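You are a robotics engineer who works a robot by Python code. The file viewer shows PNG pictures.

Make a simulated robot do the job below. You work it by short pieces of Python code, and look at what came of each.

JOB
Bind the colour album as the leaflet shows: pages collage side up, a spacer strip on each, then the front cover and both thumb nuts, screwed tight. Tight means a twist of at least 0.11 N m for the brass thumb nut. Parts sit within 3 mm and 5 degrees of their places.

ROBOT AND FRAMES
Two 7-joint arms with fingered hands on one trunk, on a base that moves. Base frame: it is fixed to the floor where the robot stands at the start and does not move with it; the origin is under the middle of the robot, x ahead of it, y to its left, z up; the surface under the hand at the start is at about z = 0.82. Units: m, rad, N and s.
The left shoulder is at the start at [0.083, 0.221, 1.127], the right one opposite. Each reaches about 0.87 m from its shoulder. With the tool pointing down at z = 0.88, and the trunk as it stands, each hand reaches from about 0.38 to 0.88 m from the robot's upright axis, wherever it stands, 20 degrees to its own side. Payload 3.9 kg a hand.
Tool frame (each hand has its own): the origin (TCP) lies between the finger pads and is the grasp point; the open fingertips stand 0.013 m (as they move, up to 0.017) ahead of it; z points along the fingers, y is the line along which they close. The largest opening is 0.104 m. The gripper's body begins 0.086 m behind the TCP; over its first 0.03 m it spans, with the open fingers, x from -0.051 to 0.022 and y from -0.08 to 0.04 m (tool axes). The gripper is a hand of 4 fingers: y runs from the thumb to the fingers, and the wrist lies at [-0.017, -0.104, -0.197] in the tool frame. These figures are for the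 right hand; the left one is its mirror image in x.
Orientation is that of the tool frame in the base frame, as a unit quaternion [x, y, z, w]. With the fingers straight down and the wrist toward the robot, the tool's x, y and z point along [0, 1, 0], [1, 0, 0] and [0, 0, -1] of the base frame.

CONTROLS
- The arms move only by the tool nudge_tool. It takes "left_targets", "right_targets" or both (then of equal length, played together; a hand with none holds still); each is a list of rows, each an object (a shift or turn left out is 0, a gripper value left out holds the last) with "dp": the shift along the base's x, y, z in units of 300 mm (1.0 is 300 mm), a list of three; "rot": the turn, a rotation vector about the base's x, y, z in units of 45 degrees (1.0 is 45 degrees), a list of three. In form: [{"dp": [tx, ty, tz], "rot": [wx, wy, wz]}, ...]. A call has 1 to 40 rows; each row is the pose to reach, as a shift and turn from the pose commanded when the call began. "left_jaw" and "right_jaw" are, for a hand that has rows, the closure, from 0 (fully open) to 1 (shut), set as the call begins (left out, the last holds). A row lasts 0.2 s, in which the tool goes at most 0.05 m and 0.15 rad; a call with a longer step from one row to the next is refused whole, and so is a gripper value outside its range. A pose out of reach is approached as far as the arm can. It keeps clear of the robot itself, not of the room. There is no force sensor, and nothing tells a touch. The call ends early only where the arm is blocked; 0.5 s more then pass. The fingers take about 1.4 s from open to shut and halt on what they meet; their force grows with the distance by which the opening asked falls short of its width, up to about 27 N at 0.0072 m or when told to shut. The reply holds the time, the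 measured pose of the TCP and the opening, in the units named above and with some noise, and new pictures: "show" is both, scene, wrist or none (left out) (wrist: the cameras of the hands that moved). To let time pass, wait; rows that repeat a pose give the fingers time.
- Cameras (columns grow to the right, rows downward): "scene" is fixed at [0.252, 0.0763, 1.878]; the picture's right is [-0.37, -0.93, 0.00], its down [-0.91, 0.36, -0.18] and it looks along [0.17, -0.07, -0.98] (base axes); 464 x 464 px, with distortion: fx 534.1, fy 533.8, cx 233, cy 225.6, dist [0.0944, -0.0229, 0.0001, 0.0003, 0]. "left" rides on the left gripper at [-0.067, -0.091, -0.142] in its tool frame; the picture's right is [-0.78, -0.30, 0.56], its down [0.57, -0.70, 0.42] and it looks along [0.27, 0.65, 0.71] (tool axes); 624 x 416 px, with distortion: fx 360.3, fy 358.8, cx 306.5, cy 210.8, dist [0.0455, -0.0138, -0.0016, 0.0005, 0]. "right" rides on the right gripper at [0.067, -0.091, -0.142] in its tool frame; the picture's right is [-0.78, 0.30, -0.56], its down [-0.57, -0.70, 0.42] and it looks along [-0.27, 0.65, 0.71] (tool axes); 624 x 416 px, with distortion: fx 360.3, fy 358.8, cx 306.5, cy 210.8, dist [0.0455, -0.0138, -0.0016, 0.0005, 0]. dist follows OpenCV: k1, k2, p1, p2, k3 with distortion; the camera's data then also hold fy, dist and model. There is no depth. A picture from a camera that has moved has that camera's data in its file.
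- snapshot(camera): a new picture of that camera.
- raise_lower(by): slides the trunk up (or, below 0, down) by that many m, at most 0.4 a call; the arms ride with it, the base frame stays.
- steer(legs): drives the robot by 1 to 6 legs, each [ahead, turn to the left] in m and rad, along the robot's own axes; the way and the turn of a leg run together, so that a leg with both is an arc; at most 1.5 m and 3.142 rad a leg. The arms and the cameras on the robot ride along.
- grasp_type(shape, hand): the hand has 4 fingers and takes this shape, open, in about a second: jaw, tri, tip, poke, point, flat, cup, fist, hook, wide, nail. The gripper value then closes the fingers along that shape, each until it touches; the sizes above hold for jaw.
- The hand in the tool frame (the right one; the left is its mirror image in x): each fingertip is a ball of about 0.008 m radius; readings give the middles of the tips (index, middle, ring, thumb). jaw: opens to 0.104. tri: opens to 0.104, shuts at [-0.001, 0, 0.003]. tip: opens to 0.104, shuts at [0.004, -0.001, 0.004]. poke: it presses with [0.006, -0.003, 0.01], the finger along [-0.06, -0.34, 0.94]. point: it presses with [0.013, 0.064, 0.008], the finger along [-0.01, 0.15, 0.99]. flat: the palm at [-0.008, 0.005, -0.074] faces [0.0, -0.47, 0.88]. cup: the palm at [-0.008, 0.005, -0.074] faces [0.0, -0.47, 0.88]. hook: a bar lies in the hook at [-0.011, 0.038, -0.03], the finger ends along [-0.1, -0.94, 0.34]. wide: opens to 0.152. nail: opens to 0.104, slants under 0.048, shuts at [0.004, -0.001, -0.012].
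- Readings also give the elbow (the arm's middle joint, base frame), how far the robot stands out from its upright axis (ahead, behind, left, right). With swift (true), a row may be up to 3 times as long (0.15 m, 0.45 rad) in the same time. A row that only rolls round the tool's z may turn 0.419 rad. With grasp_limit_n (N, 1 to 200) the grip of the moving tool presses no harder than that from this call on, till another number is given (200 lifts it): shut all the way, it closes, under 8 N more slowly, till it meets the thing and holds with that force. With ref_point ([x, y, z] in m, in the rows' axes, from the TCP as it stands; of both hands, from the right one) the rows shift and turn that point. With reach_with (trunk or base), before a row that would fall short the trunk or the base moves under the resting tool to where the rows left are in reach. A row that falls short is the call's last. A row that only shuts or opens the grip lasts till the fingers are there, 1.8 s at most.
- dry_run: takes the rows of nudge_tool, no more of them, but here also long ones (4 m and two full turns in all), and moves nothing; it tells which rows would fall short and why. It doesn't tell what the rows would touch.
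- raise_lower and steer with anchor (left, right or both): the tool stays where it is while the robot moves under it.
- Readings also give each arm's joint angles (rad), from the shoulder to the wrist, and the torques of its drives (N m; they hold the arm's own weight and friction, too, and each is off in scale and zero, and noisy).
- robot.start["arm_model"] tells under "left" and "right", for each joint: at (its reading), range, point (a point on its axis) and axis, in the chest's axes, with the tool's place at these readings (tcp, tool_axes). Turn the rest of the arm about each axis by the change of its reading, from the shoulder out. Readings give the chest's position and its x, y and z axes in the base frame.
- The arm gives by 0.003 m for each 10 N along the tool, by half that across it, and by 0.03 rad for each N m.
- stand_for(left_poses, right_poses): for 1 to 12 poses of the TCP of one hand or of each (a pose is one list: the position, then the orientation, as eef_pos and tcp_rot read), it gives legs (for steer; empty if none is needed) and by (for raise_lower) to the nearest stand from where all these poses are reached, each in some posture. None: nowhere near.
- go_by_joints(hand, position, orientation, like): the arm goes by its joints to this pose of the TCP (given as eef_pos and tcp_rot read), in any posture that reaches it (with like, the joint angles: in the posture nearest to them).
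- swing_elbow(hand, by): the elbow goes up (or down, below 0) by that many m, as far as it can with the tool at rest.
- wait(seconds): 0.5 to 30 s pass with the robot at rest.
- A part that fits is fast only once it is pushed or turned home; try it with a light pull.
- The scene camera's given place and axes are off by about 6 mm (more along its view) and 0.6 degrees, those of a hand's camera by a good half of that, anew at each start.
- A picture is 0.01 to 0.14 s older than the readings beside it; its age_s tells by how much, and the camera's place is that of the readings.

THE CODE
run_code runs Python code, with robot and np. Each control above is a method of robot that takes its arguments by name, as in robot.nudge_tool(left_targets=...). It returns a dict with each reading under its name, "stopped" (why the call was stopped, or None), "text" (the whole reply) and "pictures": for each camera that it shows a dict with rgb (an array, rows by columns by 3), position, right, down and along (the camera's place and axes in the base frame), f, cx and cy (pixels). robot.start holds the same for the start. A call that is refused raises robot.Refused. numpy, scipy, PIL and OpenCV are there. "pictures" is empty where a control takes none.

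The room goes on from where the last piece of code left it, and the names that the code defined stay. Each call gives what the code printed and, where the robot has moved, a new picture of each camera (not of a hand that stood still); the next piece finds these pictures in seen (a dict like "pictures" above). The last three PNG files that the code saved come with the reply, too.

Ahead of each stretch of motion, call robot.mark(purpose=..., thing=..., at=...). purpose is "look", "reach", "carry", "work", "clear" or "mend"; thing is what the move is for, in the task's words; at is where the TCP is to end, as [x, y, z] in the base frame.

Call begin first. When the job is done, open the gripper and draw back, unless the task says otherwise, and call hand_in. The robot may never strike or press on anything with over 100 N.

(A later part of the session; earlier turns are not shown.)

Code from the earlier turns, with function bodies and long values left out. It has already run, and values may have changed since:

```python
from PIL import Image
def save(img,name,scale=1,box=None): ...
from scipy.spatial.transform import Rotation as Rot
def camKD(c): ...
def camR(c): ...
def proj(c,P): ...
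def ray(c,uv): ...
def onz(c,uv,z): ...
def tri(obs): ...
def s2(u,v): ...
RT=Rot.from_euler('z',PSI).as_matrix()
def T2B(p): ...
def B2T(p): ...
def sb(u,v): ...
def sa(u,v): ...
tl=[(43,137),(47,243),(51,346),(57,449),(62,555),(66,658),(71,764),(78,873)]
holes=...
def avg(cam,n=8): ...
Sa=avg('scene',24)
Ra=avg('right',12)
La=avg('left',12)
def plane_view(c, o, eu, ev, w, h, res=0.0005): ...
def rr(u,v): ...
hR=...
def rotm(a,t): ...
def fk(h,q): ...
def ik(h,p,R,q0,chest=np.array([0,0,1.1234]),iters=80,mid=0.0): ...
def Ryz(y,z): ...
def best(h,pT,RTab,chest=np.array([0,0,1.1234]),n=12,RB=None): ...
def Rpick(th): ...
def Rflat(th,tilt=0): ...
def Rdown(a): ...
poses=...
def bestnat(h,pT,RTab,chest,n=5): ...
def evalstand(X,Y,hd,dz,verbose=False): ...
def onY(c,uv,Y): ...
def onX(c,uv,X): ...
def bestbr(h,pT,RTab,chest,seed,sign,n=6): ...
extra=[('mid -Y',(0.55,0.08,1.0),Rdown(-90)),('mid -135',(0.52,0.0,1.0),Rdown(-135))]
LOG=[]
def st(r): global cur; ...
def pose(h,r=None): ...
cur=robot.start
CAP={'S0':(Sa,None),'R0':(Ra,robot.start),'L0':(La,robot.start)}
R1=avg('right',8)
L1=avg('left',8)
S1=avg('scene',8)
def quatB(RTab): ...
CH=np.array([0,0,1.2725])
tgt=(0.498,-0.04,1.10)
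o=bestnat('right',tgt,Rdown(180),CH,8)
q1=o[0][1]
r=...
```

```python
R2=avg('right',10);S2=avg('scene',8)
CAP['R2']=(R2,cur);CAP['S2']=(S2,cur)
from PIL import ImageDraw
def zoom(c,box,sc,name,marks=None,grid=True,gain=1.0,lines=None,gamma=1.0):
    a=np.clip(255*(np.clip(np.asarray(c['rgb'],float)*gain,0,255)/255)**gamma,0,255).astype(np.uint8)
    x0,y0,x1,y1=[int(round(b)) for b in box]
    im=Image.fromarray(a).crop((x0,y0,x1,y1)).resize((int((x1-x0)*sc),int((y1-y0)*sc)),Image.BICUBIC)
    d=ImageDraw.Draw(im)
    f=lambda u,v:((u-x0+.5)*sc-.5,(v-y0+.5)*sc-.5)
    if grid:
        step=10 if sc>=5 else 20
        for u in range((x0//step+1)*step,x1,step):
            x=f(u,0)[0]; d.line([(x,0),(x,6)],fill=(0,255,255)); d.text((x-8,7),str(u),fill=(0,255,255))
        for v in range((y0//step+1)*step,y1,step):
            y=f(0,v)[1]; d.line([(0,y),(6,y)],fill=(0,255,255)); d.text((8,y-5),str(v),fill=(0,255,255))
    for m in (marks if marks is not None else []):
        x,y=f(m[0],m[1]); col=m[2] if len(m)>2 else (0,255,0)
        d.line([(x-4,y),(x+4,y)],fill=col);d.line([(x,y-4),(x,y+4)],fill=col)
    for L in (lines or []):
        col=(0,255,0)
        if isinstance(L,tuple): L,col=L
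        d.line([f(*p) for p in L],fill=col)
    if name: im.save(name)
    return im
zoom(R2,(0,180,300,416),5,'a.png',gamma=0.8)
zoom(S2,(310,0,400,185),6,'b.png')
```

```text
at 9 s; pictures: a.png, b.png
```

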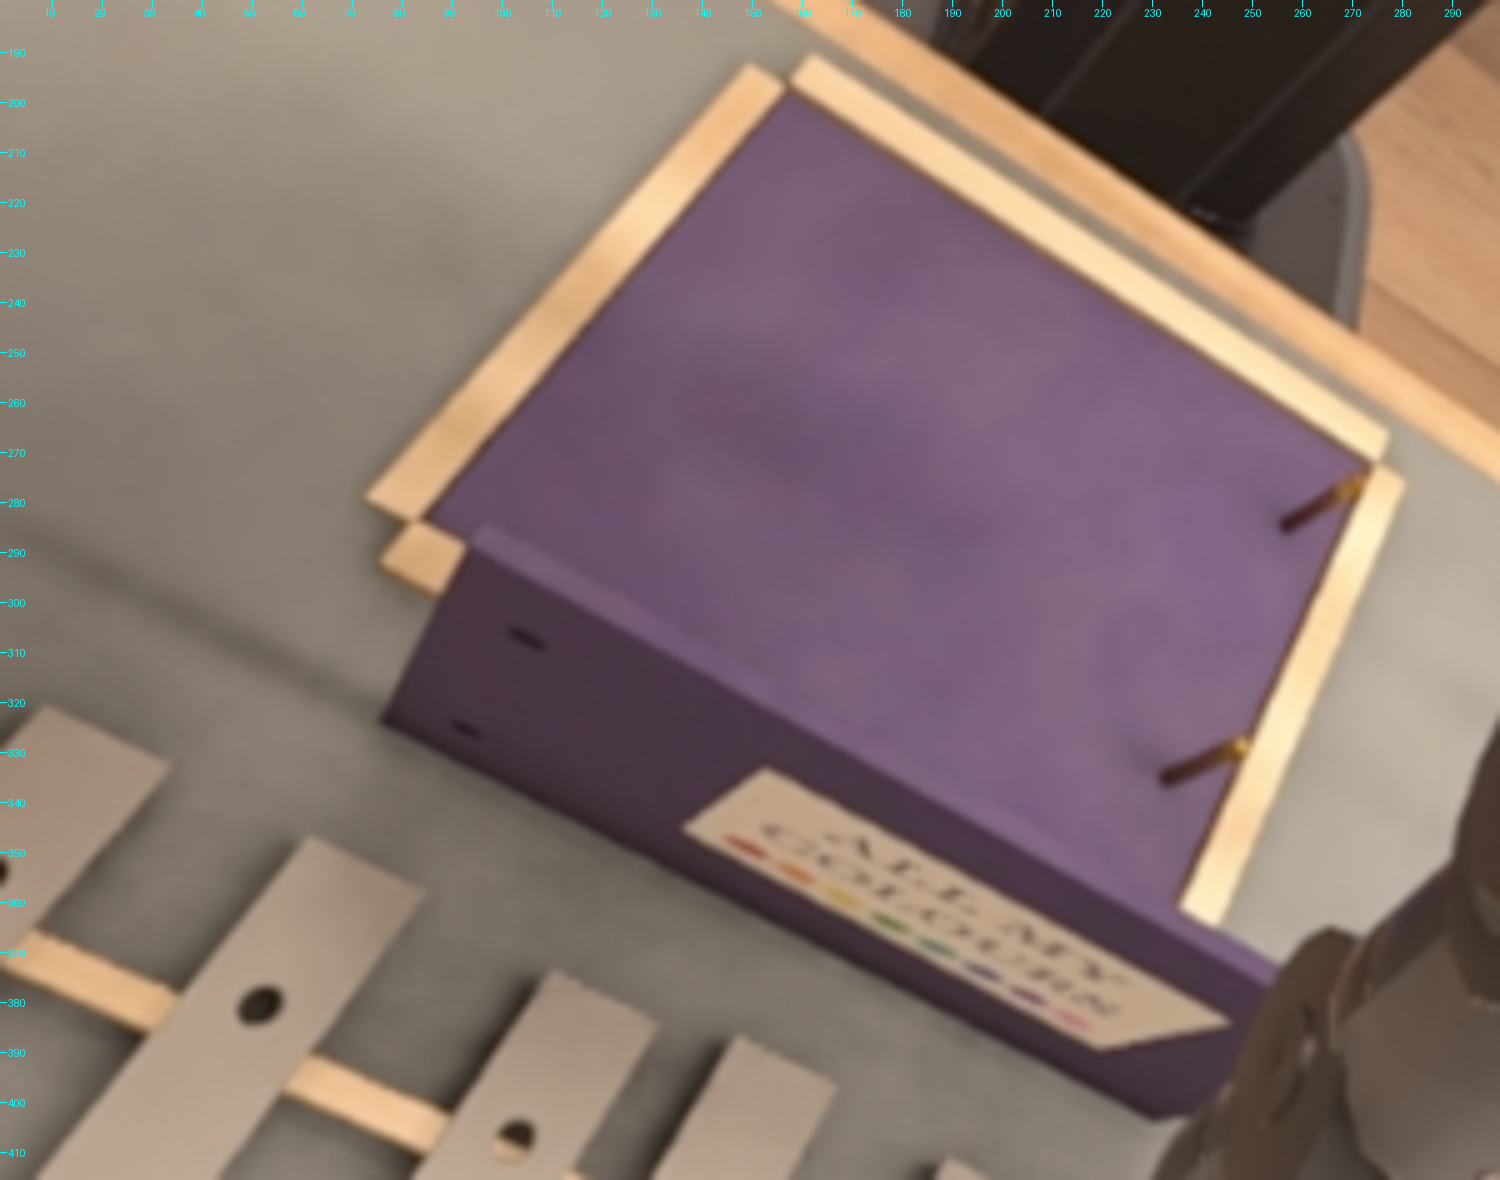

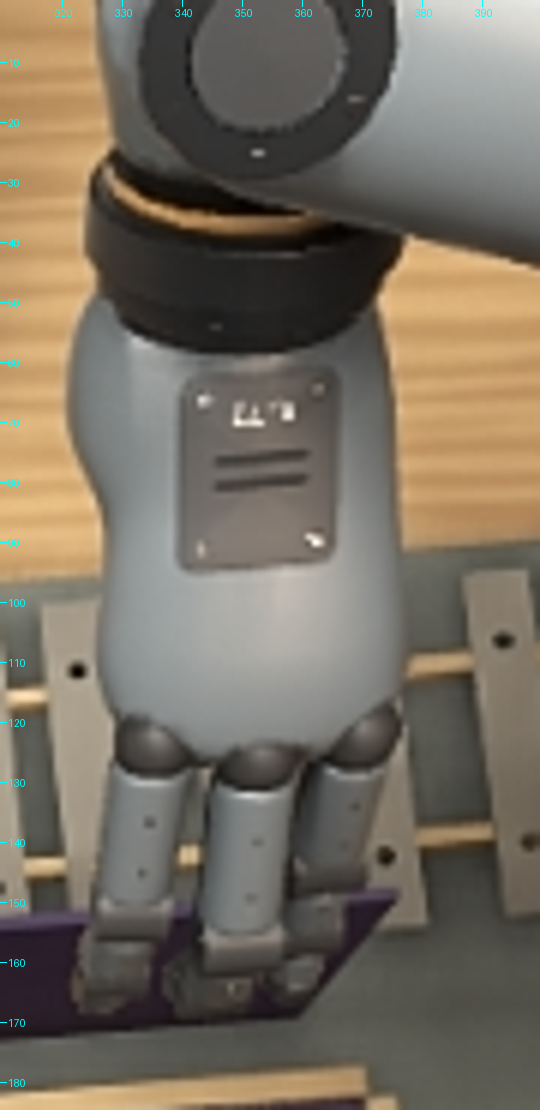

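```python
from scipy.optimize import least_squares
def zz(sc,x0,y0): return lambda x,y:(x0+(x+.5)/sc-.5,y0+(y+.5)/sc-.5)
OBS=[]
def add(view,f,**kw):
    for k,v in kw.items(): OBS.append((view,k,f(*v)))
add('R2',zz(5,0,180),jBR=(789,88),jBL=(1376,463),jTR=(417,519),jRn=(750,62),jRf=(363,496),jNr=(812,52),jNl=(1390,433),jLn=(1406,484),jFr=(378,563),
    pNb=(1286,527),pNt=(1355,483),pFb=(1166,779),pFt=(1241,744),h6n=(260,1005),h5n=(516,1141),c7nl=(171,765),c7nr=(45,703))
add('R2',zz(1,0,0),mBR=(51.5,114))
add('S0',zz(6,240,80),jBR=(836,997),jBL=(287,1038),jTR=(788,617),jTL=(251,657),jRn=(864,994),jRf=(816,614),jNr=(841,1026),jNl=(290,1069),jLn=(257,1041),jLf=(221,658),jFr=(785,586),jFl=(249,627),
    pNb=(325,949),pNt=(337,930),pFb=(303,738),pFt=(316,712),c7nl=(923,437),c7nr=(991,431))
for i,(a,b) in enumerate(holes): add('S0',zz(6,240,80),**{f'h{i+1}f':a,f'h{i+1}n':b})
add('S0',zz(4,110,70),mBL=(106,824),mBR=(1383,724),mTR=(1286,69),mTL=(76,161))
add('S0',zz(5,50,0),lA=(903,321),lB=(907,405),lC=(482,354),lD=(526,400),lBR=(1229,434),lBL=(208,501),lE=(357,307))
add('S0',zz(6,125,100),**{f'tl{i}':p for i,p in enumerate(tl[:6])})
for i,(a,b) in enumerate(hR):
    add('R0',zz(4,0,150),**{f'h{i+1}f':a})
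    if b: add('R0',zz(4,0,150),**{f'h{i+1}n':b})
add('R0',zz(3,0,0),lA=(396,440),lB=(334,507),lC=(68,89),lD=(64,164),lBR=(532,802),lTR=(1126,268))
add('R1',zz(3,0,0),h1f=(210,873),h1n=(31,993),h2f=(269,927),h2n=(100,1051),h3f=(339,1010),h3n=(178,1144),h4f=(401,1062),h4n=(249,1200),h5f=(470,1144),h6f=(540,1220),
    lBR=(441,896),lTR=(883,506),lA=(330,615),lB=(283,665),lC=(73,346),lD=(69,402))
add('L0',zz(3,300,0),lC=(562,234),lD=(619,269),lBL=(324,497),lE=(423,240),mTL=(509,475),tl0=(580,413),tl1=(619,499),tl2=(666,598),tl3=(720,714),tl4=(781,842),tl5=(854,995))
add('L1',zz(3,280,0),lC=(686,448),lD=(733,474),lBL=(482,636),lE=(573,445),mTL=(642,631),tl0=(718,636),tl1=(753,709),tl2=(789,790),tl3=(830,881),tl4=(879,981),tl5=(930,1092))
CAMN={'S':'scene','R':'right','L':'left'}
def corr(c,d):
    # d: 6-vector, shift and turn in the camera's own axes
    R=camR(c); c2=dict(c); c2['position']=np.array(c['position'])+R.T@d[:3]
    R2_=Rot.from_rotvec(d[3:]).as_matrix().T@R
    c2['right'],c2['down'],c2['along']=R2_; return c2
def zgroup(k):
    if k[0] in 'hc' and k[1].isdigit(): return 'zsp'
    if k[0]=='j': return 'zj'
    if k[0]=='m': return 'zm'
    if k[:2]=='tl': return 'ztl'
    if k in('pNb','pFb'): return 'zpb'
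    if k in('pNt','pFt'): return 'zpt'
    return None
Z0={'zsp':.832,'zj':.825,'zm':.822,'ztl':.946,'zpb':.825,'zpt':.86}
def BA(verbose=True):
    global HE,PT,VC,ZG
    views=sorted({o[0] for o in OBS}); names=sorted({o[1] for o in OBS}); zs=list(Z0)
    x0=[np.zeros(18),np.zeros(6*len(views)),[Z0[z] for z in zs]]
    for k in names:
        ob=[(CAP[v][0],uv) for v,n,uv in OBS if n==k]; g=zgroup(k)
        x0.append(B2T(onz(ob[0][0],ob[0][1],Z0[g])[0]) if g else B2T(tri(ob)[0]))
    x0=np.concatenate(x0); nv=len(views)
    idx={v:([names.index(n) for vv,n,uv in OBS if vv==v],np.array([uv for vv,n,uv in OBS if vv==v])) for v in views}
    def unpack(x):
        he={'S':x[0:6],'R':x[6:12],'L':x[12:18]}; dv=x[18:18+6*nv].reshape(-1,6); z=dict(zip(zs,x[18+6*nv:18+6*nv+len(zs)])); p=x[18+6*nv+len(zs):].reshape(-1,3)
        return he,dv,z,p
    def res(x,split=False):
        he,dv,z,p=unpack(x); out=[];rv={}
        for i,v in enumerate(views):
            c=corr(corr(CAP[v][0],dv[i]),he[v[0]]); e=proj(c,T2B(p[idx[v][0]]))-idx[v][1]; rv[v]=(c,e); out.append(e.ravel()/0.4)
            out.append(dv[i]/(np.array([.0007]*3+[.002]*3) if v[0]!='S' else 1e-5))
        out.append(he['S']/np.array([.005,.005,.008,.008,.008,.008]))
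        for h in 'RL': out.append(he[h]/np.array([.003]*3+[.005]*3))
        out.append(np.array([(p[i,2]-z[zgroup(k)])/0.0002 for i,k in enumerate(names) if zgroup(k)]))
        for a in 'NF': out.append((p[names.index(f'p{a}b')]-p[names.index(f'p{a}t')])[:2]/0.0002)
        out.append([(z['zm']-.821)/.005])
        return rv if split else np.concatenate(out)
    s=least_squares(res,x0,loss='soft_l1',x_scale=0.001,max_nfev=40)
    he,dv,z,p=unpack(s.x); HE=he; PT=dict(zip(names,p)); ZG=z; rv=res(s.x,True); VC={v:rv[v][0] for v in views}
    if verbose:
        for h in he: print(h,he[h])
        print({k:round(float(v),4) for k,v in z.items()})
        for i,v in enumerate(views):
            e=rv[v][1]; n=np.linalg.norm(e,axis=1); print(v,'rms',round(np.sqrt((n**2).mean()),2),'worst',names[idx[v][0][n.argmax()]],round(n.max(),1),dv[i])
BA()
for k,v in PT.items(): print(k,v)
c=VC['R2'];f=zz(5,0,180)
print('fc bottom far face',B2T(onz(c,f(381,722),ZG['zm'])[0]),B2T(onz(c,f(1154,1120),ZG['zm'])[0]))
print('fc top',B2T(onz(c,f(467,545),ZG['zm']+.13)[0]),B2T(onz(c,f(484,524),ZG['zm']+.13)[0]))
c=VC['S0'];print('fc bot near',B2T(onz(c,sb(192,576),ZG['zm'])[0]),B2T(onz(c,sb(718,538),ZG['zm'])[0]))
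```

```text
S [-0.0024 -0.0021  0.0108 -0.0104 -0.0018 -0.0012]
R [-0.0011 -0.0024  0.0028 -0.0041 -0.      0.0034]
L [-0.0011  0.0025 -0.0009  0.0014 -0.0005  0.0061]
{'zsp': 0.8383, 'zj': 0.824, 'zm': 0.8189, 'ztl': 0.9414, 'zpb': 0.8213, 'zpt': 0.8608}
L0 rms 0.21 worst tl3 0.4 [ 0.     -0.0001  0.0002 -0.0005  0.0004  0.0004]
L1 rms 0.32 worst tl3 0.6 [-0.0001  0.0002 -0.0002  0.0007 -0.0006  0.0003]
R0 rms 0.2 worst lBR 0.3 [ 0.0006 -0.0003  0.0005  0.0007  0.002  -0.0007]
R1 rms 0.27 worst lD 0.5 [ 0.0001 -0.     -0.0005  0.0003 -0.0001 -0.    ]
R2 rms 0.25 worst jNr 0.5 [-0.0023  0.0002  0.0001 -0.0031 -0.0023  0.0012]
S0 rms 6.13 worst c7nr 22.2 [-0. -0.  0. -0. -0. -0.]
c7nl [ 0.5277 -0.1498  0.8383]
c7nr [ 0.5273 -0.1713  0.8383]
h1f [0.6192 0.0547 0.8383]
h1n [0.5493 0.0549 0.8383]
h2f [0.6211 0.0211 0.8383]
h2n [0.5516 0.0212 0.8383]
h3f [ 0.6182 -0.0266  0.8383]
h3n [ 0.5484 -0.0262  0.8383]
h4f [ 0.6215 -0.0619  0.8383]
h4n [ 0.5517 -0.0614  0.8383]
h5f [ 0.6191 -0.1096  0.8383]
h5n [ 0.5558 -0.0667  0.8383]
h6f [ 0.6185 -0.1563  0.8383]
h6n [ 0.553  -0.1144  0.8383]
h7f [ 0.6199 -0.2042  0.8383]
h7n [ 0.55   -0.2043  0.8383]
h8f [ 0.6192 -0.2422  0.8383]
h8n [ 0.549  -0.2421  0.8383]
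jBL [0.3427 0.034  0.824 ]
jBR [ 0.3428 -0.145   0.824 ]
jFl [0.4818 0.0334 0.824 ]
jFr [ 0.481  -0.1465  0.824 ]
jLf [0.4719 0.0437 0.824 ]
jLn [0.3429 0.0442 0.824 ]
jNl [0.3324 0.0341 0.824 ]
jNr [ 0.3315 -0.1458  0.824 ]
jRf [ 0.4714 -0.1566  0.824 ]
jRn [ 0.3428 -0.1554  0.824 ]
jTL [0.4714 0.0337 0.824 ]
jTR [ 0.4706 -0.1463  0.824 ]
lA [0.7177 0.1171 0.8794]
lB [0.6989 0.1172 0.8454]
lBL [0.6913 0.4056 0.8168]
lBR [ 0.6867 -0.0155  0.822 ]
lC [0.7193 0.2836 0.8743]
lD [0.7083 0.27   0.8549]
lE [0.7329 0.3275 0.8921]
lTR [ 0.8353 -0.0162  1.0836]
mBL [0.3217 0.3328 0.8189]
mBR [ 0.3224 -0.2911  0.8189]
mTL [0.6629 0.3315 0.8189]
mTR [ 0.6618 -0.291   0.8189]
pFb [0.4426 0.0184 0.8213]
pFt [0.4426 0.0185 0.8608]
pNb [0.3718 0.0187 0.8213]
pNt [0.3719 0.0187 0.8607]
tl0 [0.5876 0.3061 0.9414]
tl1 [0.5558 0.3062 0.9415]
tl2 [0.5236 0.3063 0.9414]
tl3 [0.4907 0.3065 0.9414]
tl4 [0.4586 0.3064 0.9414]
tl5 [0.4262 0.3066 0.9414]
fc bottom far face [ 0.5041 -0.1281  0.8189] [0.506  0.049  0.8189]
fc top [ 0.5056 -0.128   0.9489] [ 0.5021 -0.1281  0.9489]
fc bot near [0.5022 0.0503 0.8189] [ 0.5009 -0.1267  0.8189]
at 9 s; pictures: none, as the robot has not moved
```

```python
ren={'h6n':'h5n','h5n':'h4n','c7nl':'c6nl','c7nr':'c6nr'}
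OBS=[(v,ren.get(n,n) if v=='R2' else n,uv) for v,n,uv in OBS]
add('S0',zz(6,240,80),c6nr=(848,446))
BA()
for k,v in PT.items(): print(k,v,end=' | ')
c=VC['R2'];f=zz(5,0,180)
print('\nfc bottom far face',B2T(onz(c,f(381,722),ZG['zm'])[0]),B2T(onz(c,f(1154,1120),ZG['zm'])[0]))
print('fc top',B2T(onz(c,f(467,545),ZG['zm']+.13)[0]),B2T(onz(c,f(484,524),ZG['zm']+.13)[0]))
c=VC['S0'];print('fc bot near',B2T(onz(c,sb(192,576),ZG['zm'])[0]),B2T(onz(c,sb(718,538),ZG['zm'])[0]))
print('fc top near',B2T(onz(c,sb(220,462),ZG['zm']+.13)[0]),B2T(onz(c,sb(818,418),ZG['zm']+.13)[0]))
```

```text
S [-0.0029 -0.0004  0.0136 -0.0086 -0.0006 -0.0026]
R [ 0.0018 -0.0006  0.0037  0.0011 -0.0046  0.0018]
L [-0.0002  0.003  -0.0021  0.0024 -0.0007  0.0052]
{'zsp': 0.8361, 'zj': 0.8316, 'zm': 0.8244, 'ztl': 0.9435, 'zpb': 0.8295, 'zpt': 0.8682}
L0 rms 0.21 worst tl3 0.4 [ 0.     -0.0002  0.     -0.      0.0002  0.0002]
L1 rms 0.3 worst tl3 0.6 [-0.      0.0003 -0.0001  0.0004 -0.0003  0.0004]
R0 rms 0.15 worst lBR 0.3 [ 0.0002 -0.0002  0.0005  0.0004  0.0007  0.    ]
R1 rms 0.22 worst lD 0.4 [-0.      0.0001 -0.0005 -0.0004 -0.0007  0.    ]
R2 rms 0.21 worst pFt 0.4 [-0.0001  0.      0.0001  0.0001 -0.0006  0.0002]
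S0 rms 0.27 worst mTL 0.7 [-0. -0.  0. -0. -0. -0.]
c6nl [ 0.5247 -0.1466  0.8361] | c6nr [ 0.5245 -0.1683  0.8361] | c7nl [ 0.5255 -0.1929  0.8361] | c7nr [ 0.5257 -0.2151  0.8361] | h1f [0.6197 0.0547 0.8361] | h1n [0.5495 0.0546 0.8361] | h2f [0.6218 0.0209 0.8361] | h2n [0.552  0.0207 0.8361] | h3f [ 0.6191 -0.027   0.8361] | h3n [ 0.5491 -0.027   0.8361] | h4f [ 0.6226 -0.0624  0.8361] | h4n [ 0.5526 -0.0623  0.8361] | h5f [ 0.6204 -0.1103  0.8361] | h5n [ 0.5501 -0.1105  0.8361] | h6f [ 0.62   -0.1571  0.8361] | h6n [ 0.5496 -0.1573  0.8361] | h7f [ 0.6211 -0.2047  0.8361] | h7n [ 0.5511 -0.2049  0.8361] | h8f [ 0.6205 -0.2427  0.8361] | h8n [ 0.5502 -0.2428  0.8361] | jBL [0.3421 0.0343 0.8316] | jBR [ 0.343  -0.1426  0.8315] | jFl [0.48   0.0339 0.8316] | jFr [ 0.4799 -0.143   0.8316] | jLf [0.4702 0.0441 0.8316] | jLn [0.3423 0.0444 0.8316] | jNl [0.3319 0.0344 0.8316] | jNr [ 0.3318 -0.1436  0.8316] | jRf [ 0.4705 -0.153   0.8315] | jRn [ 0.343  -0.1528  0.8315] | jTL [0.4698 0.0342 0.8316] | jTR [ 0.4696 -0.1429  0.8316] | lA [0.7172 0.1169 0.88  ] | lB [0.6983 0.117  0.8463] | lBL [0.6879 0.4034 0.822 ] | lBR [ 0.6871 -0.0155  0.8215] | lC [0.7172 0.2825 0.8768] | lD [0.7063 0.2689 0.8575] | lE [0.7302 0.3262 0.8953] | lTR [ 0.8363 -0.0165  1.0831] | mBL [0.3213 0.3304 0.8244] | mBR [ 0.3226 -0.2882  0.8245] | mTL [0.6594 0.33   0.8244] | mTR [ 0.6599 -0.2884  0.8244] | pFb [0.4412 0.0193 0.8295] | pFt [0.4411 0.0193 0.8683] | pNb [0.3712 0.0193 0.8295] | pNt [0.3712 0.0193 0.8682] | tl0 [0.586  0.3049 0.9435] | tl1 [0.5543 0.305  0.9435] | tl2 [0.5223 0.3051 0.9435] | tl3 [0.4896 0.3053 0.9435] | tl4 [0.4576 0.3052 0.9435] | tl5 [0.4254 0.3053 0.9435] | 
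fc bottom far face [ 0.5022 -0.1246  0.8244] [0.5028 0.0508 0.8244]
fc top [ 0.5046 -0.1241  0.9544] [ 0.5011 -0.1241  0.9544]
fc bot near [0.5008 0.0505 0.8244] [ 0.4998 -0.1253  0.8244]
fc top near [0.4998 0.0516 0.9544] [ 0.4988 -0.1239  0.9544]
at 9 s; pictures: none, as the robot has not moved
```

```python
from scipy.spatial.transform import Slerp
def camtool(view,h):
    c,r=CAP[view]; Rt=Rot.from_quat(r[h+'_tcp_rot']).as_matrix()
    return Rt.T@(np.array(c['position'])-r[h+'_eef_pos']), camR(c)@Rt
CT={}
for h,vs in (('right',['R0','R1','R2']),('left',['L0','L1'])):
    a=[camtool(v,h) for v in vs]; print(h,[x[0] for x in a]); 
    M=np.mean([x[1] for x in a],0);U,S_,Vt=np.linalg.svd(M)
    CT[h]=(np.mean([x[0] for x in a],0),U@Vt); print(CT[h][1])
CMD={'right':(np.array([0.498,-0.04,1.10]),Rdown(180)),'left':(B2T([0.5476,0.2601,1.2314]),RT.T@Ryz((1,0,0),(0,0,-1)))}
def dense(h,wps,start=None):
    # wps: (p,R,step[,blend]); returns rows (p,R) at 0.2 s
    p0,R0=start or CMD[h]; Ps=[np.array(p0,float)];Rs=[R0];vs=[];bl=[]
    for w in wps:
        Ps.append(np.array(w[0],float));Rs.append(w[1] if w[1] is not None else Rs[-1]);vs.append(w[2]);bl.append(w[3] if len(w)>3 else 0)
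    T=[0]
    for i in range(len(vs)):
        d=np.linalg.norm(Ps[i+1]-Ps[i]);a=Rot.from_matrix(Rs[i+1]@Rs[i].T).magnitude()
        T.append(T[-1]+max(d/vs[i],a/min(0.135,vs[i]*4.5),0.3))
    T=np.array(T);sl=Slerp(T,Rot.from_matrix(np.array(Rs)));Ps=np.array(Ps)
    # moving average in time rounds the corners and eases start and end
    w=max([b for b in bl]+[1.0]); n=int(np.ceil(T[-1]+w)); ts=(np.arange(1,n+1)/n)*(T[-1]+w)-w/2
    out=[]
    for t in ts:
        tt=np.clip(t+np.linspace(-w/2,w/2,21),0,T[-1])
        p=np.array([np.interp(tt,T,Ps[:,k]).mean() for k in range(3)]); out.append((p,sl(tt).mean().as_matrix()))
    out[-1]=(Ps[-1].copy(),Rs[-1]); return out
def torows(h,seq,start=None):
    p0,R0=start or CMD[h];rows=[];prev=np.zeros(3)
    for p,R in seq:
        rv=RT@Rot.from_matrix(R@R0.T).as_rotvec(); a=np.linalg.norm(rv)
        if a>1e-6:
            alt=rv*(1-2*np.pi/a)
            if np.linalg.norm(alt-prev)<np.linalg.norm(rv-prev): rv=alt
        prev=rv
        rows.append({'dp':[float(x) for x in T2B(p-p0)/0.3],'rot':[float(x) for x in rv/(np.pi/4)]})
    return rows
def go(right=None,left=None,dry=False,hold=0,quiet=False,**kw):
    seqs={h:dense(h,w) for h,w in (('right',right),('left',left)) if w is not None}
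    n=max(len(s) for s in seqs.values())+hold
    for h in seqs: seqs[h]+= [seqs[h][-1]]*(n-len(seqs[h]))
    if dry:
        k=list(range(n)) if n<=40 else [int(round(i)) for i in np.linspace(0,n-1,40)]
        r=robot.dry_run(**{h+'_targets':torows(h,[s[i] for i in k]) for h,s in seqs.items()}); print(n,'rows:',r['text']); return r
    for i in range(0,n,40):
        args={h+'_targets':torows(h,s[i:i+40]) for h,s in seqs.items()}
        r=st(robot.nudge_tool(**args,**kw))
        if r['stopped']:
            print('STOPPED',r['stopped']); print(r['text'])
            for h in seqs: CMD[h]=pose(h)
            raise RuntimeError('stopped')
        for h,s in seqs.items(): CMD[h]=s[i:i+40][-1]
    if not quiet:
        for h in seqs:
            p,R=pose(h); print(h,n,'rows t',r['t'],'at',p,'err mm',np.round((p-CMD[h][0])*1e3,1),'mrad',np.round(Rot.from_matrix(R@CMD[h][1].T).as_rotvec()*1e3,0),'open',r[h+'_opening'],'q',np.round(r[h+'_joint angles'],2),'elbow',np.round(B2T(r[h+'_elbow']),2))
    return r
def jawv(o): return float(np.clip(1-o/0.104,0,1))
def lookpose(C,P,uv,rightdir):
    d=np.array(P)-C; d/=np.linalg.norm(d); dc=np.array([(uv[0]-306.5)/360,(uv[1]-210.8)/360,1]);dc/=np.linalg.norm(dc)
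    def fr(a,b): b=np.array(b,float); b=b-a*(a@b); b/=np.linalg.norm(b); return np.array([a,b,np.cross(a,b)]).T
    Rc=fr(d,rightdir)@fr(dc,(1,0,0)).T  # cam->table
    Rt=Rc@CT['left'][1]; return C-Rt@CT['left'][0],Rt
for rd in [(1,0,0),(1,-0.4,0.3),(1,0.4,-0.3)]:
    pL,RL=lookpose(np.array([0.41,0.31,1.21]),(0.406,0.019,0.865),(410,230),rd)
    q,e,mg=ik('left',T2B(pL),RT@RL,cur['left_joint angles'],CH,mid=0.3)
    print(rd,pL,'wrist',pL+RL@[0.017,-0.104,-0.197],np.round(q,2),e,mg,'elbow',B2T(fk('left',q)[2][3]+CH),'turn',Rot.from_matrix(RL@CMD['left'][1].T).magnitude())
pL,RL=lookpose(np.array([0.41,0.31,1.21]),(0.406,0.019,0.865),(410,230),(1,0,0))
go(right=[((0.5015,-0.037,0.985),Rdown(180),0.03)],left=[(pL,RL,0.04)],dry=True)
```

```text
right [array([ 0.0671, -0.0915, -0.1412]), array([ 0.0661, -0.0904, -0.1414]), array([ 0.0671, -0.0913, -0.1412])]
[[-0.776   0.2947 -0.5576]
 [-0.5716 -0.7023  0.4243]
 [-0.2666  0.648   0.7134]]
left [array([-0.0661, -0.0902, -0.1427]), array([-0.0664, -0.0902, -0.1419])]
[[-0.7755 -0.2962  0.5575]
 [ 0.5725 -0.7022  0.4233]
 [ 0.2661  0.6475  0.7141]]
(1, 0, 0) [0.3602 0.1796 1.0947] wrist [0.3296 0.3144 1.2703] [ 1.44  1.57 -1.38  2.46  2.16 -0.97  2.87] 1.508329368698758e-06 0.05350023384604974 elbow [0.0554 0.5147 1.3605] turn 2.188045380658622
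(1, -0.4, 0.3) [0.354  0.1982 1.0791] wrist [0.3223 0.3449 1.2446] [ 0.59  1.46 -0.58  2.44  1.92 -1.16  2.43] 6.394419952145172e-07 0.07748668204823295 elbow [0.0212 0.5263 1.262 ] turn 1.8134690719288358
(1, 0.4, -0.3) [0.3766 0.1651 1.1068] wrist [0.354  0.2895 1.291 ] [ 2.33  1.27 -2.2   2.3   2.69 -0.78  3.  ] 4.709400648878025e-06 0.0 elbow [0.1045 0.4442 1.4803] turn 2.580353613880606
18 rows: every row is in reach
left fingertips at the last pose, as now bent (base frame): [[0.387, 0.087, 1.04], [0.365, 0.082, 1.046], [0.342, 0.081, 1.055], [0.419, 0.043, 1.146]]
right fingertips at the last pose, as now bent (base frame): [[0.409, -0.177, 0.982], [0.414, -0.155, 0.981], [0.421, -0.132, 0.985], [0.526, -0.2, 0.984]]
at 9 s; pictures: scene
```

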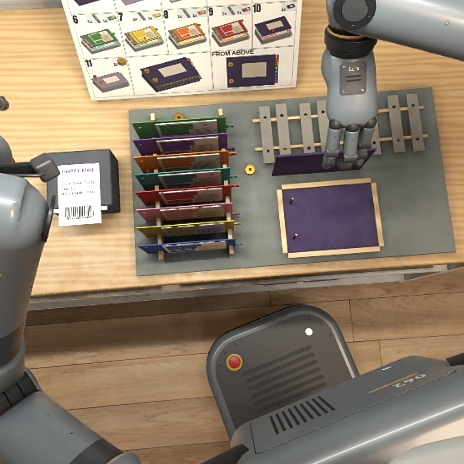

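```python
out=[]
for C in [(0.41,0.31,1.21),(0.46,0.31,1.21),(0.50,0.30,1.21),(0.46,0.28,1.24),(0.46,0.34,1.2)]:
  for roll in (0,30,60,90):
    C=np.array(C);d=np.array((0.406,0.019,0.865))-C;d/=np.linalg.norm(d)
    rd=rotm(d,np.radians(-roll))@np.array([1,0,0.])
    if rd[1]>0: rd=rotm(d,np.radians(roll))@np.array([1,0,0.])
    pL,RL=lookpose(C,(0.406,0.019,0.865),(410,220),rd)
    q,e,mg=ik('left',T2B(pL),RT@RL,cur['left_joint angles'],CH,mid=0.3)
    print(C,roll,'tcp',np.round(pL,3),'knuckle',np.round(pL+RL@[0.0,0.04,-0.06],3),'wrist',np.round(pL+RL@[0.017,-0.104,-0.197],2),np.round(q,2),round(mg,2),'turn',round(Rot.from_matrix(RL@CMD['left'][1].T).magnitude(),2))
```

```text
[0.41 0.31 1.21] 0 tcp [0.36  0.176 1.098] knuckle [0.322 0.236 1.088] wrist [0.33 0.32 1.27] [ 1.45  1.57 -1.37  2.45  2.19 -0.96  2.86] 0.06 turn 2.21
[0.41 0.31 1.21] 30 tcp [0.352 0.198 1.08 ] knuckle [0.345 0.267 1.061] wrist [0.32 0.35 1.24] [ 0.55  1.44 -0.54  2.42  1.94 -1.17  2.36] 0.09 turn 1.79
[0.41 0.31 1.21] 60 tcp [0.358 0.22  1.062] knuckle [0.385 0.285 1.046] wrist [0.34 0.38 1.21] [ 0.26  1.08 -0.26  2.3   1.7  -1.45  1.78] 0.22 turn 1.41
[0.41 0.31 1.21] 90 tcp [0.378 0.236 1.048] knuckle [0.432 0.285 1.046] wrist [0.38 0.4  1.2 ] [ 0.33  0.97 -0.3   2.13  1.68 -1.47  1.18] 0.38 turn 1.13
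[0.46 0.31 1.21] 0 tcp [0.392 0.181 1.103] knuckle [0.357 0.243 1.096] wrist [0.39 0.32 1.28] [ 1.54  1.42 -1.43  2.23  2.31 -1.1   2.75] 0.25 turn 2.18
[0.46 0.31 1.21] 30 tcp [0.383 0.203 1.086] knuckle [0.38  0.272 1.068] wrist [0.38 0.36 1.25] [ 0.64  1.22 -0.55  2.22  1.93 -1.43  2.35] 0.29 turn 1.78
[0.46 0.31 1.21] 60 tcp [0.39  0.224 1.067] knuckle [0.42  0.287 1.049] wrist [0.4  0.39 1.22] [ 0.52  1.08 -0.44  2.1   1.82 -1.5   1.74] 0.41 turn 1.42
[0.46 0.31 1.21] 90 tcp [0.41  0.239 1.051] knuckle [0.466 0.284 1.045] wrist [0.43 0.41 1.2 ] [ 0.56  0.96 -0.45  1.93  1.77 -1.53  1.14] 0.47 turn 1.17
[0.5  0.3  1.21] 0 tcp [0.417 0.177 1.106] knuckle [0.386 0.241 1.102] wrist [0.43 0.31 1.28] [ 1.44  1.27 -1.3   2.06  2.3  -1.27  2.77] 0.23 turn 2.16
[0.5  0.3  1.21] 30 tcp [0.409 0.2   1.09 ] knuckle [0.408 0.27  1.073] wrist [0.42 0.35 1.25] [ 0.85  1.15 -0.71  2.06  1.99 -1.5   2.32] 0.45 turn 1.76
[0.5  0.3  1.21] 60 tcp [0.415 0.221 1.071] knuckle [0.448 0.282 1.052] wrist [0.44 0.38 1.23] [ 0.73  1.04 -0.61  1.95  1.88 -1.55  1.71] 0.45 turn 1.42
[0.5  0.3  1.21] 90 tcp [0.435 0.235 1.054] knuckle [0.493 0.277 1.044] wrist [0.48 0.4  1.2 ] [ 0.75  0.92 -0.61  1.76  1.84 -1.57  1.1 ] 0.43 turn 1.2
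[0.46 0.28 1.24] 0 tcp [0.392 0.161 1.122] knuckle [0.357 0.224 1.12 ] wrist [0.39 0.28 1.31] [ 1.84  1.35 -1.65  2.25  2.35 -1.06  2.84] 0.16 turn 2.14
[0.46 0.28 1.24] 30 tcp [0.383 0.185 1.107] knuckle [0.38  0.256 1.095] wrist [0.38 0.32 1.28] [ 0.86  1.27 -0.69  2.27  1.95 -1.4   2.46] 0.24 turn 1.72
[0.46 0.28 1.24] 60 tcp [0.39  0.208 1.09 ] knuckle [0.42  0.272 1.077] wrist [0.4  0.36 1.26] [ 0.66  1.13 -0.52  2.17  1.82 -1.5   1.86] 0.34 turn 1.36
[0.46 0.28 1.24] 90 tcp [0.41  0.224 1.075] knuckle [0.466 0.269 1.073] wrist [0.43 0.38 1.24] [ 0.67  1.02 -0.53  2.    1.78 -1.52  1.25] 0.49 turn 1.1
[0.46 0.34 1.2 ] 0 tcp [0.392 0.204 1.102] knuckle [0.358 0.266 1.09 ] wrist [0.39 0.36 1.27] [ 1.19  1.44 -1.1   2.19  2.28 -1.21  2.71] 0.29 turn 2.21
[0.46 0.34 1.2 ] 30 tcp [0.384 0.225 1.083] knuckle [0.38  0.293 1.06 ] wrist [0.38 0.39 1.24] [ 0.54  1.2  -0.45  2.16  1.97 -1.46  2.25] 0.35 turn 1.81
[0.46 0.34 1.2 ] 60 tcp [0.39  0.245 1.063] knuckle [0.42  0.307 1.041] wrist [0.4  0.42 1.2 ] [ 0.46  1.07 -0.39  2.04  1.86 -1.52  1.65] 0.47 turn 1.47
[0.46 0.34 1.2 ] 90 tcp [0.41  0.259 1.046] knuckle [0.466 0.303 1.037] wrist [0.43 0.43 1.18] [ 0.52  0.94 -0.41  1.86  1.82 -1.55  1.05] 0.45 turn 1.22
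at 9 s; pictures: none, as the robot has not moved
```

```python
robot.mark(purpose='reach',thing='front cover',at=list(T2B((0.5015,-0.037,0.939))))
go(right=[((0.5015,-0.037,0.99),Rdown(180),0.03),((0.5015,-0.037,0.939),None,0.014)],right_jaw=jawv(0.02))
print(cur['right_fingertips'])
def cap(name,cams,n=4):
    out=[]
    for h in cams:
        c=avg(CAMN[h],n); CAP[h+name]=(c,cur); out.append(corr(c,HE[h]))
    return out if len(out)>1 else out[0]
R3,S3=cap('3','RS')
zoom(R3,(150,120,450,416),4,'a.png',gamma=0.7)
zoom(S3,(260,40,400,200),6,'b.png')
```

```text
right 9 rows t 10.8 at [ 0.5016 -0.0365  0.9384] err mm [ 0.1  0.5 -0.6] mrad [-4.  1. -0.] open 0.0195 q [ 1.12  1.   -1.27  1.67  2.01 -1.63 -1.98] elbow [ 0.42 -0.29  1.24]
[[0.0082, 0.0188, 0.0039], [-0.0108, 0.0169, 0.0042], [-0.0314, 0.0185, 0.001], [0.0005, -0.0195, 0.0031]]
at 11 s; pictures: scene, right, a.png, b.png
```

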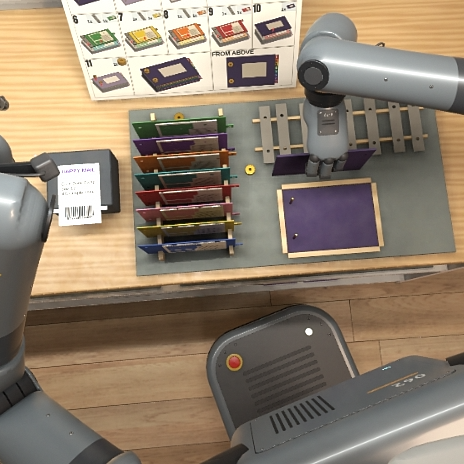

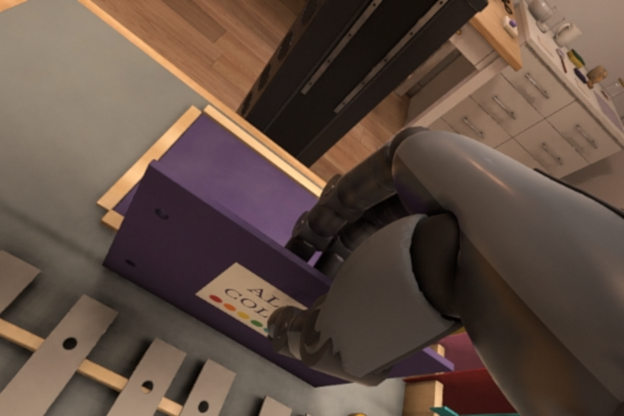

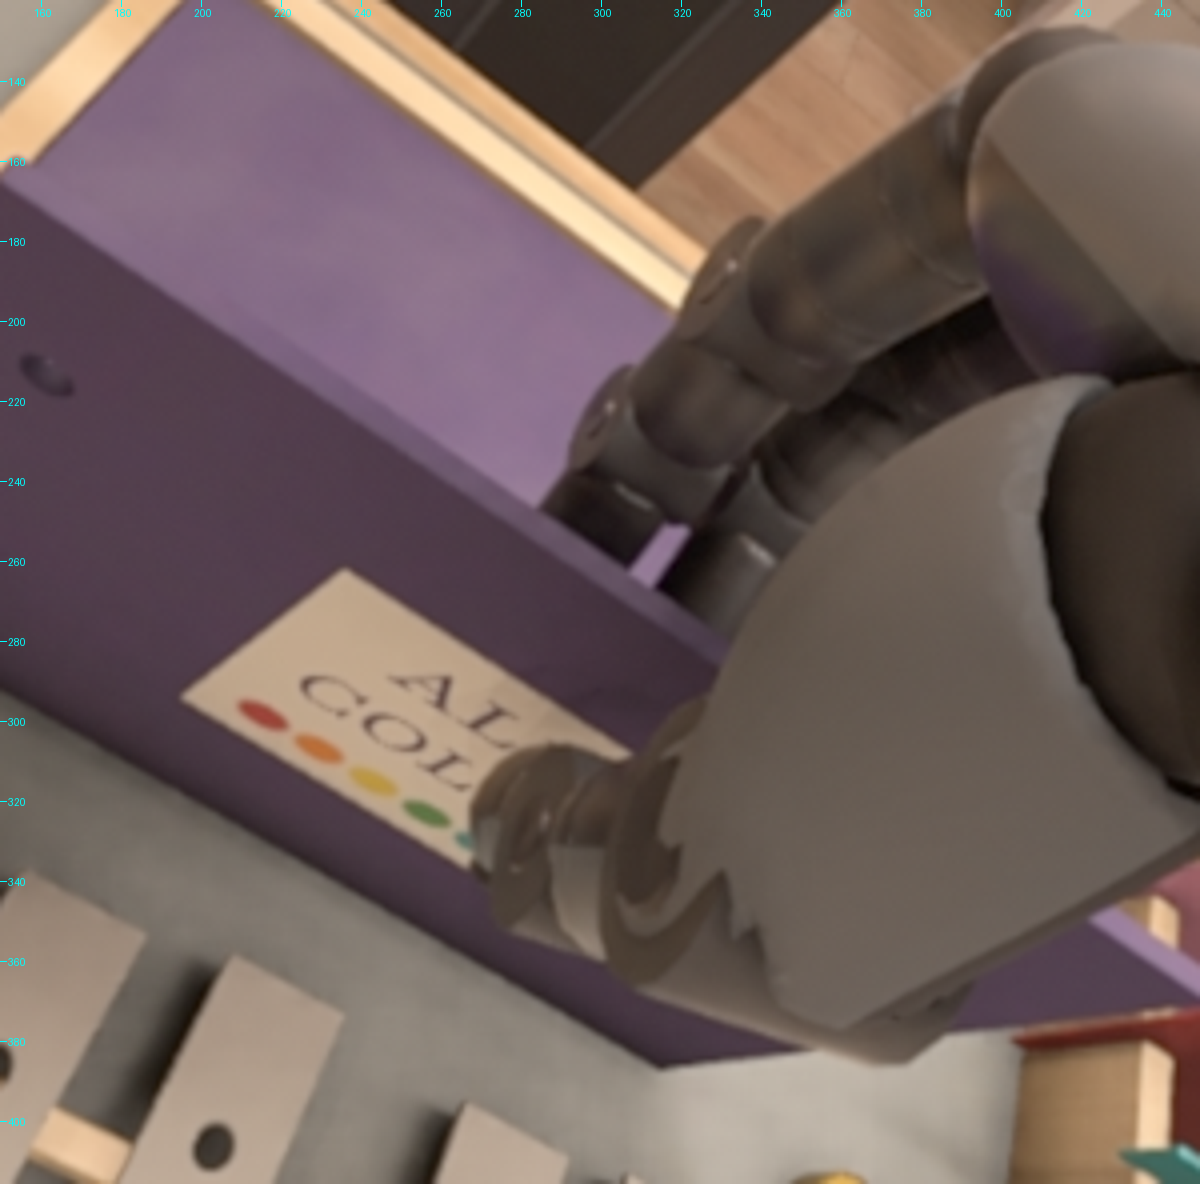

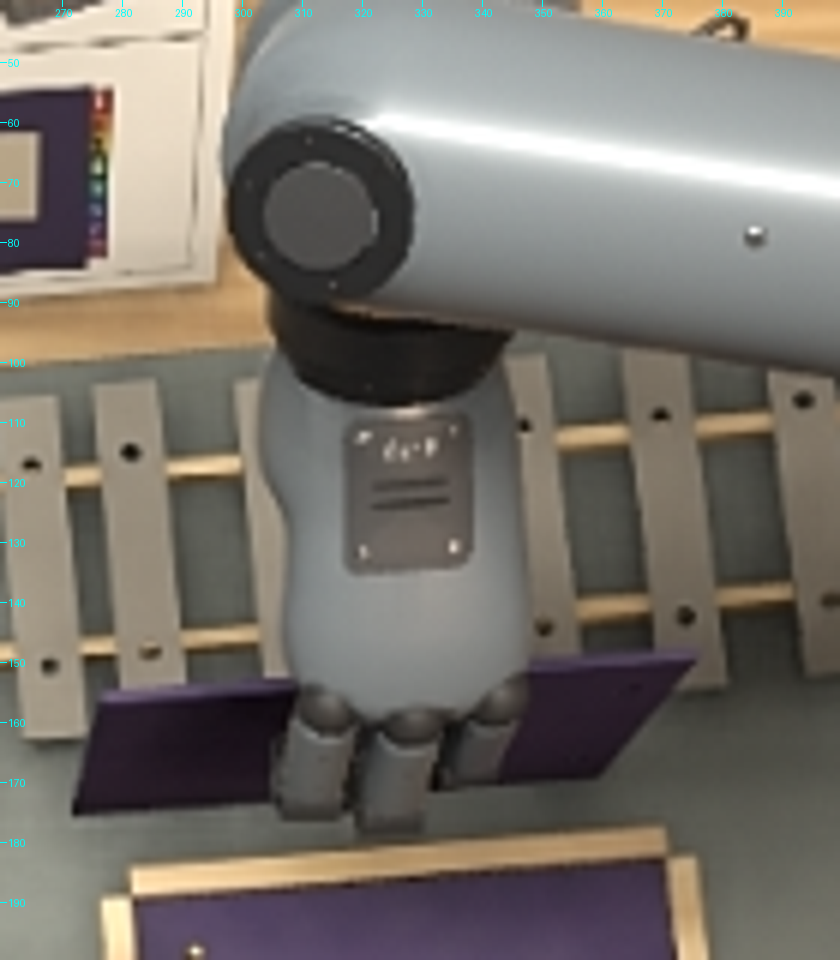

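```python
def toolcam(h='right'):
    p,Rc=CT[h]; c=dict(CAP['R0' if h=='right' else 'L0'][0]); c['position']=p; c['right'],c['down'],c['along']=Rc
    return corr(c,HE['R' if h=='right' else 'L'])
TC=toolcam()
def onplane(c,uv,n,d):
    r=ray(c,uv)[0];p=np.array(c['position']);n=np.array(n,float);return p+r*(d-p@n)/(r@n)
print('tips px',proj(TC,cur['right_fingertips']))
for nm,uv,x in [('DIP',(301,222),.018),('PIP',(333,186),.019),('MCP',(410,145),.02),('DIP back',(294,222),.012),('PIP back',(325,183),.012),('thumb tip ball',(285,325),.008),('thumb IP',(312,340),.009),('thumb IP back',(305,364),.003),('thumb base',(375,385),0)]:
    print(nm,onplane(TC,uv,(1,0,0),x))
c=R3
print('cover',[B2T(onz(c,uv,z)[0]) for uv,z in [((103,264),.8244),((315,386),.8244),((149,166),.9504),((153,160),.9504),((423,349),.9504)]])
print(onX(c,(149,166),0.5035),onX(c,(161.5,213.3),0.5035),onX(c,(131,263),0.5035))
zoom(R3,(0,100,220,416),4,'a.png',gamma=0.7)
```

```text
tips px [[298.6366 246.6939]
 [325.3847 269.1249]
 [358.8962 285.0457]
 [286.6288 320.0822]]
DIP [ 0.018   0.0203 -0.0117]
PIP [ 0.019   0.0292 -0.0347]
MCP [ 0.02    0.0132 -0.0836]
DIP back [0.012  0.0402 0.0157]
PIP back [ 0.012   0.0585 -0.0064]
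thumb tip ball [ 0.008  -0.0297 -0.0138]
thumb IP [ 0.009  -0.0412 -0.0399]
thumb IP back [ 0.003  -0.0449 -0.0293]
thumb base [ 0.     -0.0532 -0.0626]
cover [array([ 0.5025, -0.124 ,  0.8244]), array([0.5034, 0.0523, 0.8244]), array([ 0.5047, -0.1236,  0.9504]), array([ 0.5013, -0.124 ,  0.9504]), array([0.5043, 0.0307, 0.9504])]
[ 0.5035 -0.1239  0.9486] [ 0.5035 -0.1104  0.9218] [ 0.5035 -0.11    0.8516]
at 11 s; pictures: a.png
```

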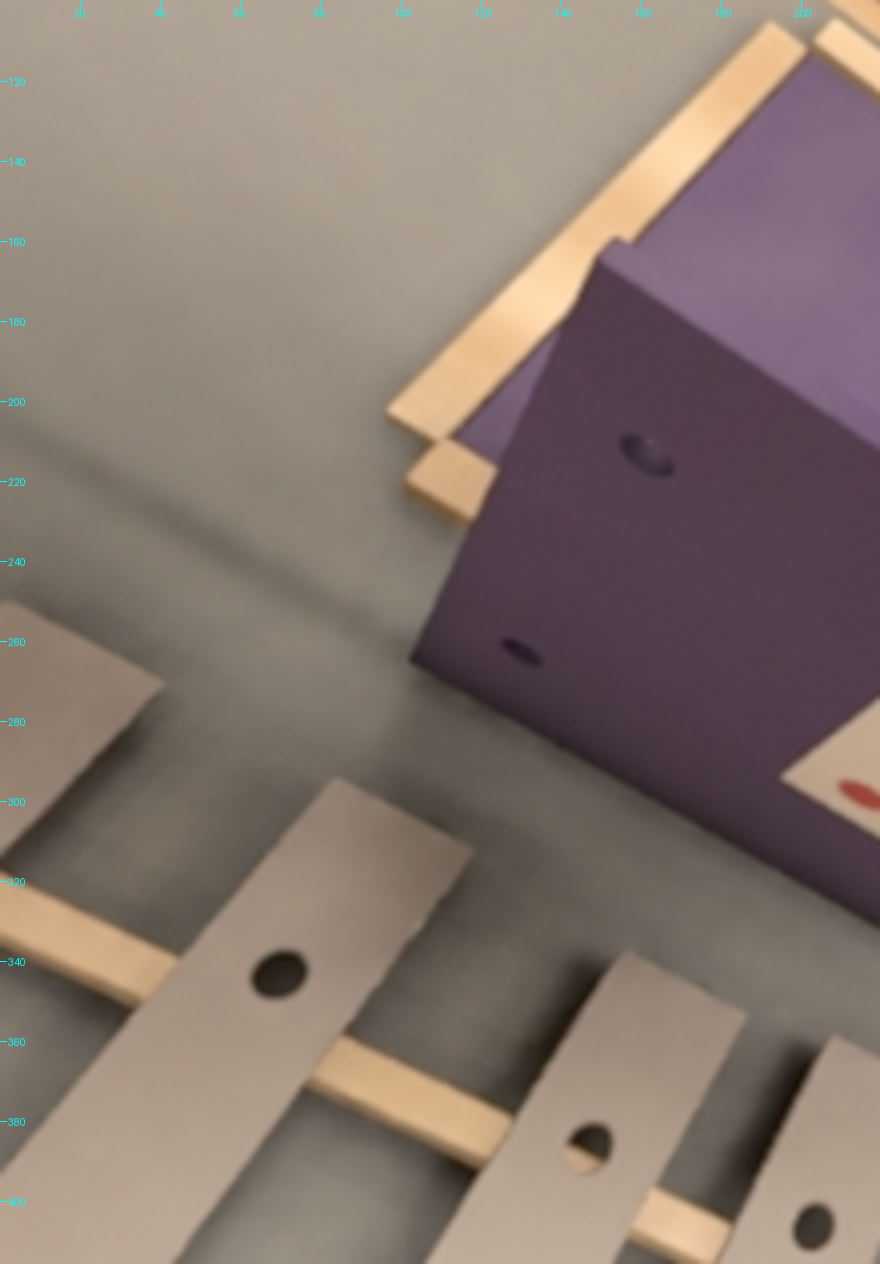

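```python
wp=[((0.5015,-0.037,1.0),Rdown(180),0.018,2),((0.55,-0.035,1.005),Rdown(90),0.035),((0.62,0.0,1.005),Rdown(0),0.035),((0.621,0.228,0.995),Rdown(0),0.035)]
r=go(right=wp,dry=True)
if 'every row is in reach' in r['text']:
    go(right=[(CMD['right'][0],None,0.02)],right_jaw=1.0)
    print(cur['right_fingertips'])
    robot.mark(purpose='carry',thing='front cover',at=list(T2B((0.621,0.228,0.939))))
    go(right=wp)
    print(cur['right_fingertips'])
    R4,S4=cap('4','RS')
    zoom(R4,(0,130,330,416),4,'a.png',gamma=0.7)
    zoom(S4,(110,60,270,200),6,'b.png')
```

```text
36 rows: every row is in reach
right fingertips at the last pose, as now bent (base frame): [[0.68, 0.038, 0.991], [0.674, 0.02, 0.991], [0.669, 0.001, 0.994], [0.642, 0.041, 0.992]]
right 2 rows t 12.4 at [ 0.5016 -0.0366  0.9386] err mm [ 0.1  0.4 -0.4] mrad [-4. -2. -0.] open 0.0002 q [ 1.12  1.   -1.27  1.68  2.01 -1.63 -1.98] elbow [ 0.42 -0.29  1.24]
[[0.0066, 0.0074, 0.004], [-0.0103, 0.005, 0.0042], [-0.0296, 0.0031, 0.0], [0.0004, -0.0077, 0.002]]
right 36 rows t 20.0 at [0.6204 0.2271 0.9951] err mm [-0.6 -0.9  0.1] mrad [-0.  3. -3.] open 0.0002 q [ 1.32  0.44 -1.4   1.41  0.75 -1.4   1.66] elbow [ 0.43 -0.13  1.23]
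[[0.0066, 0.0055, 0.0043], [-0.0103, 0.0042, 0.003], [-0.0296, 0.0031, 0.0], [0.0004, -0.0077, 0.002]]
at 20 s; pictures: scene, right, a.png, b.png
```

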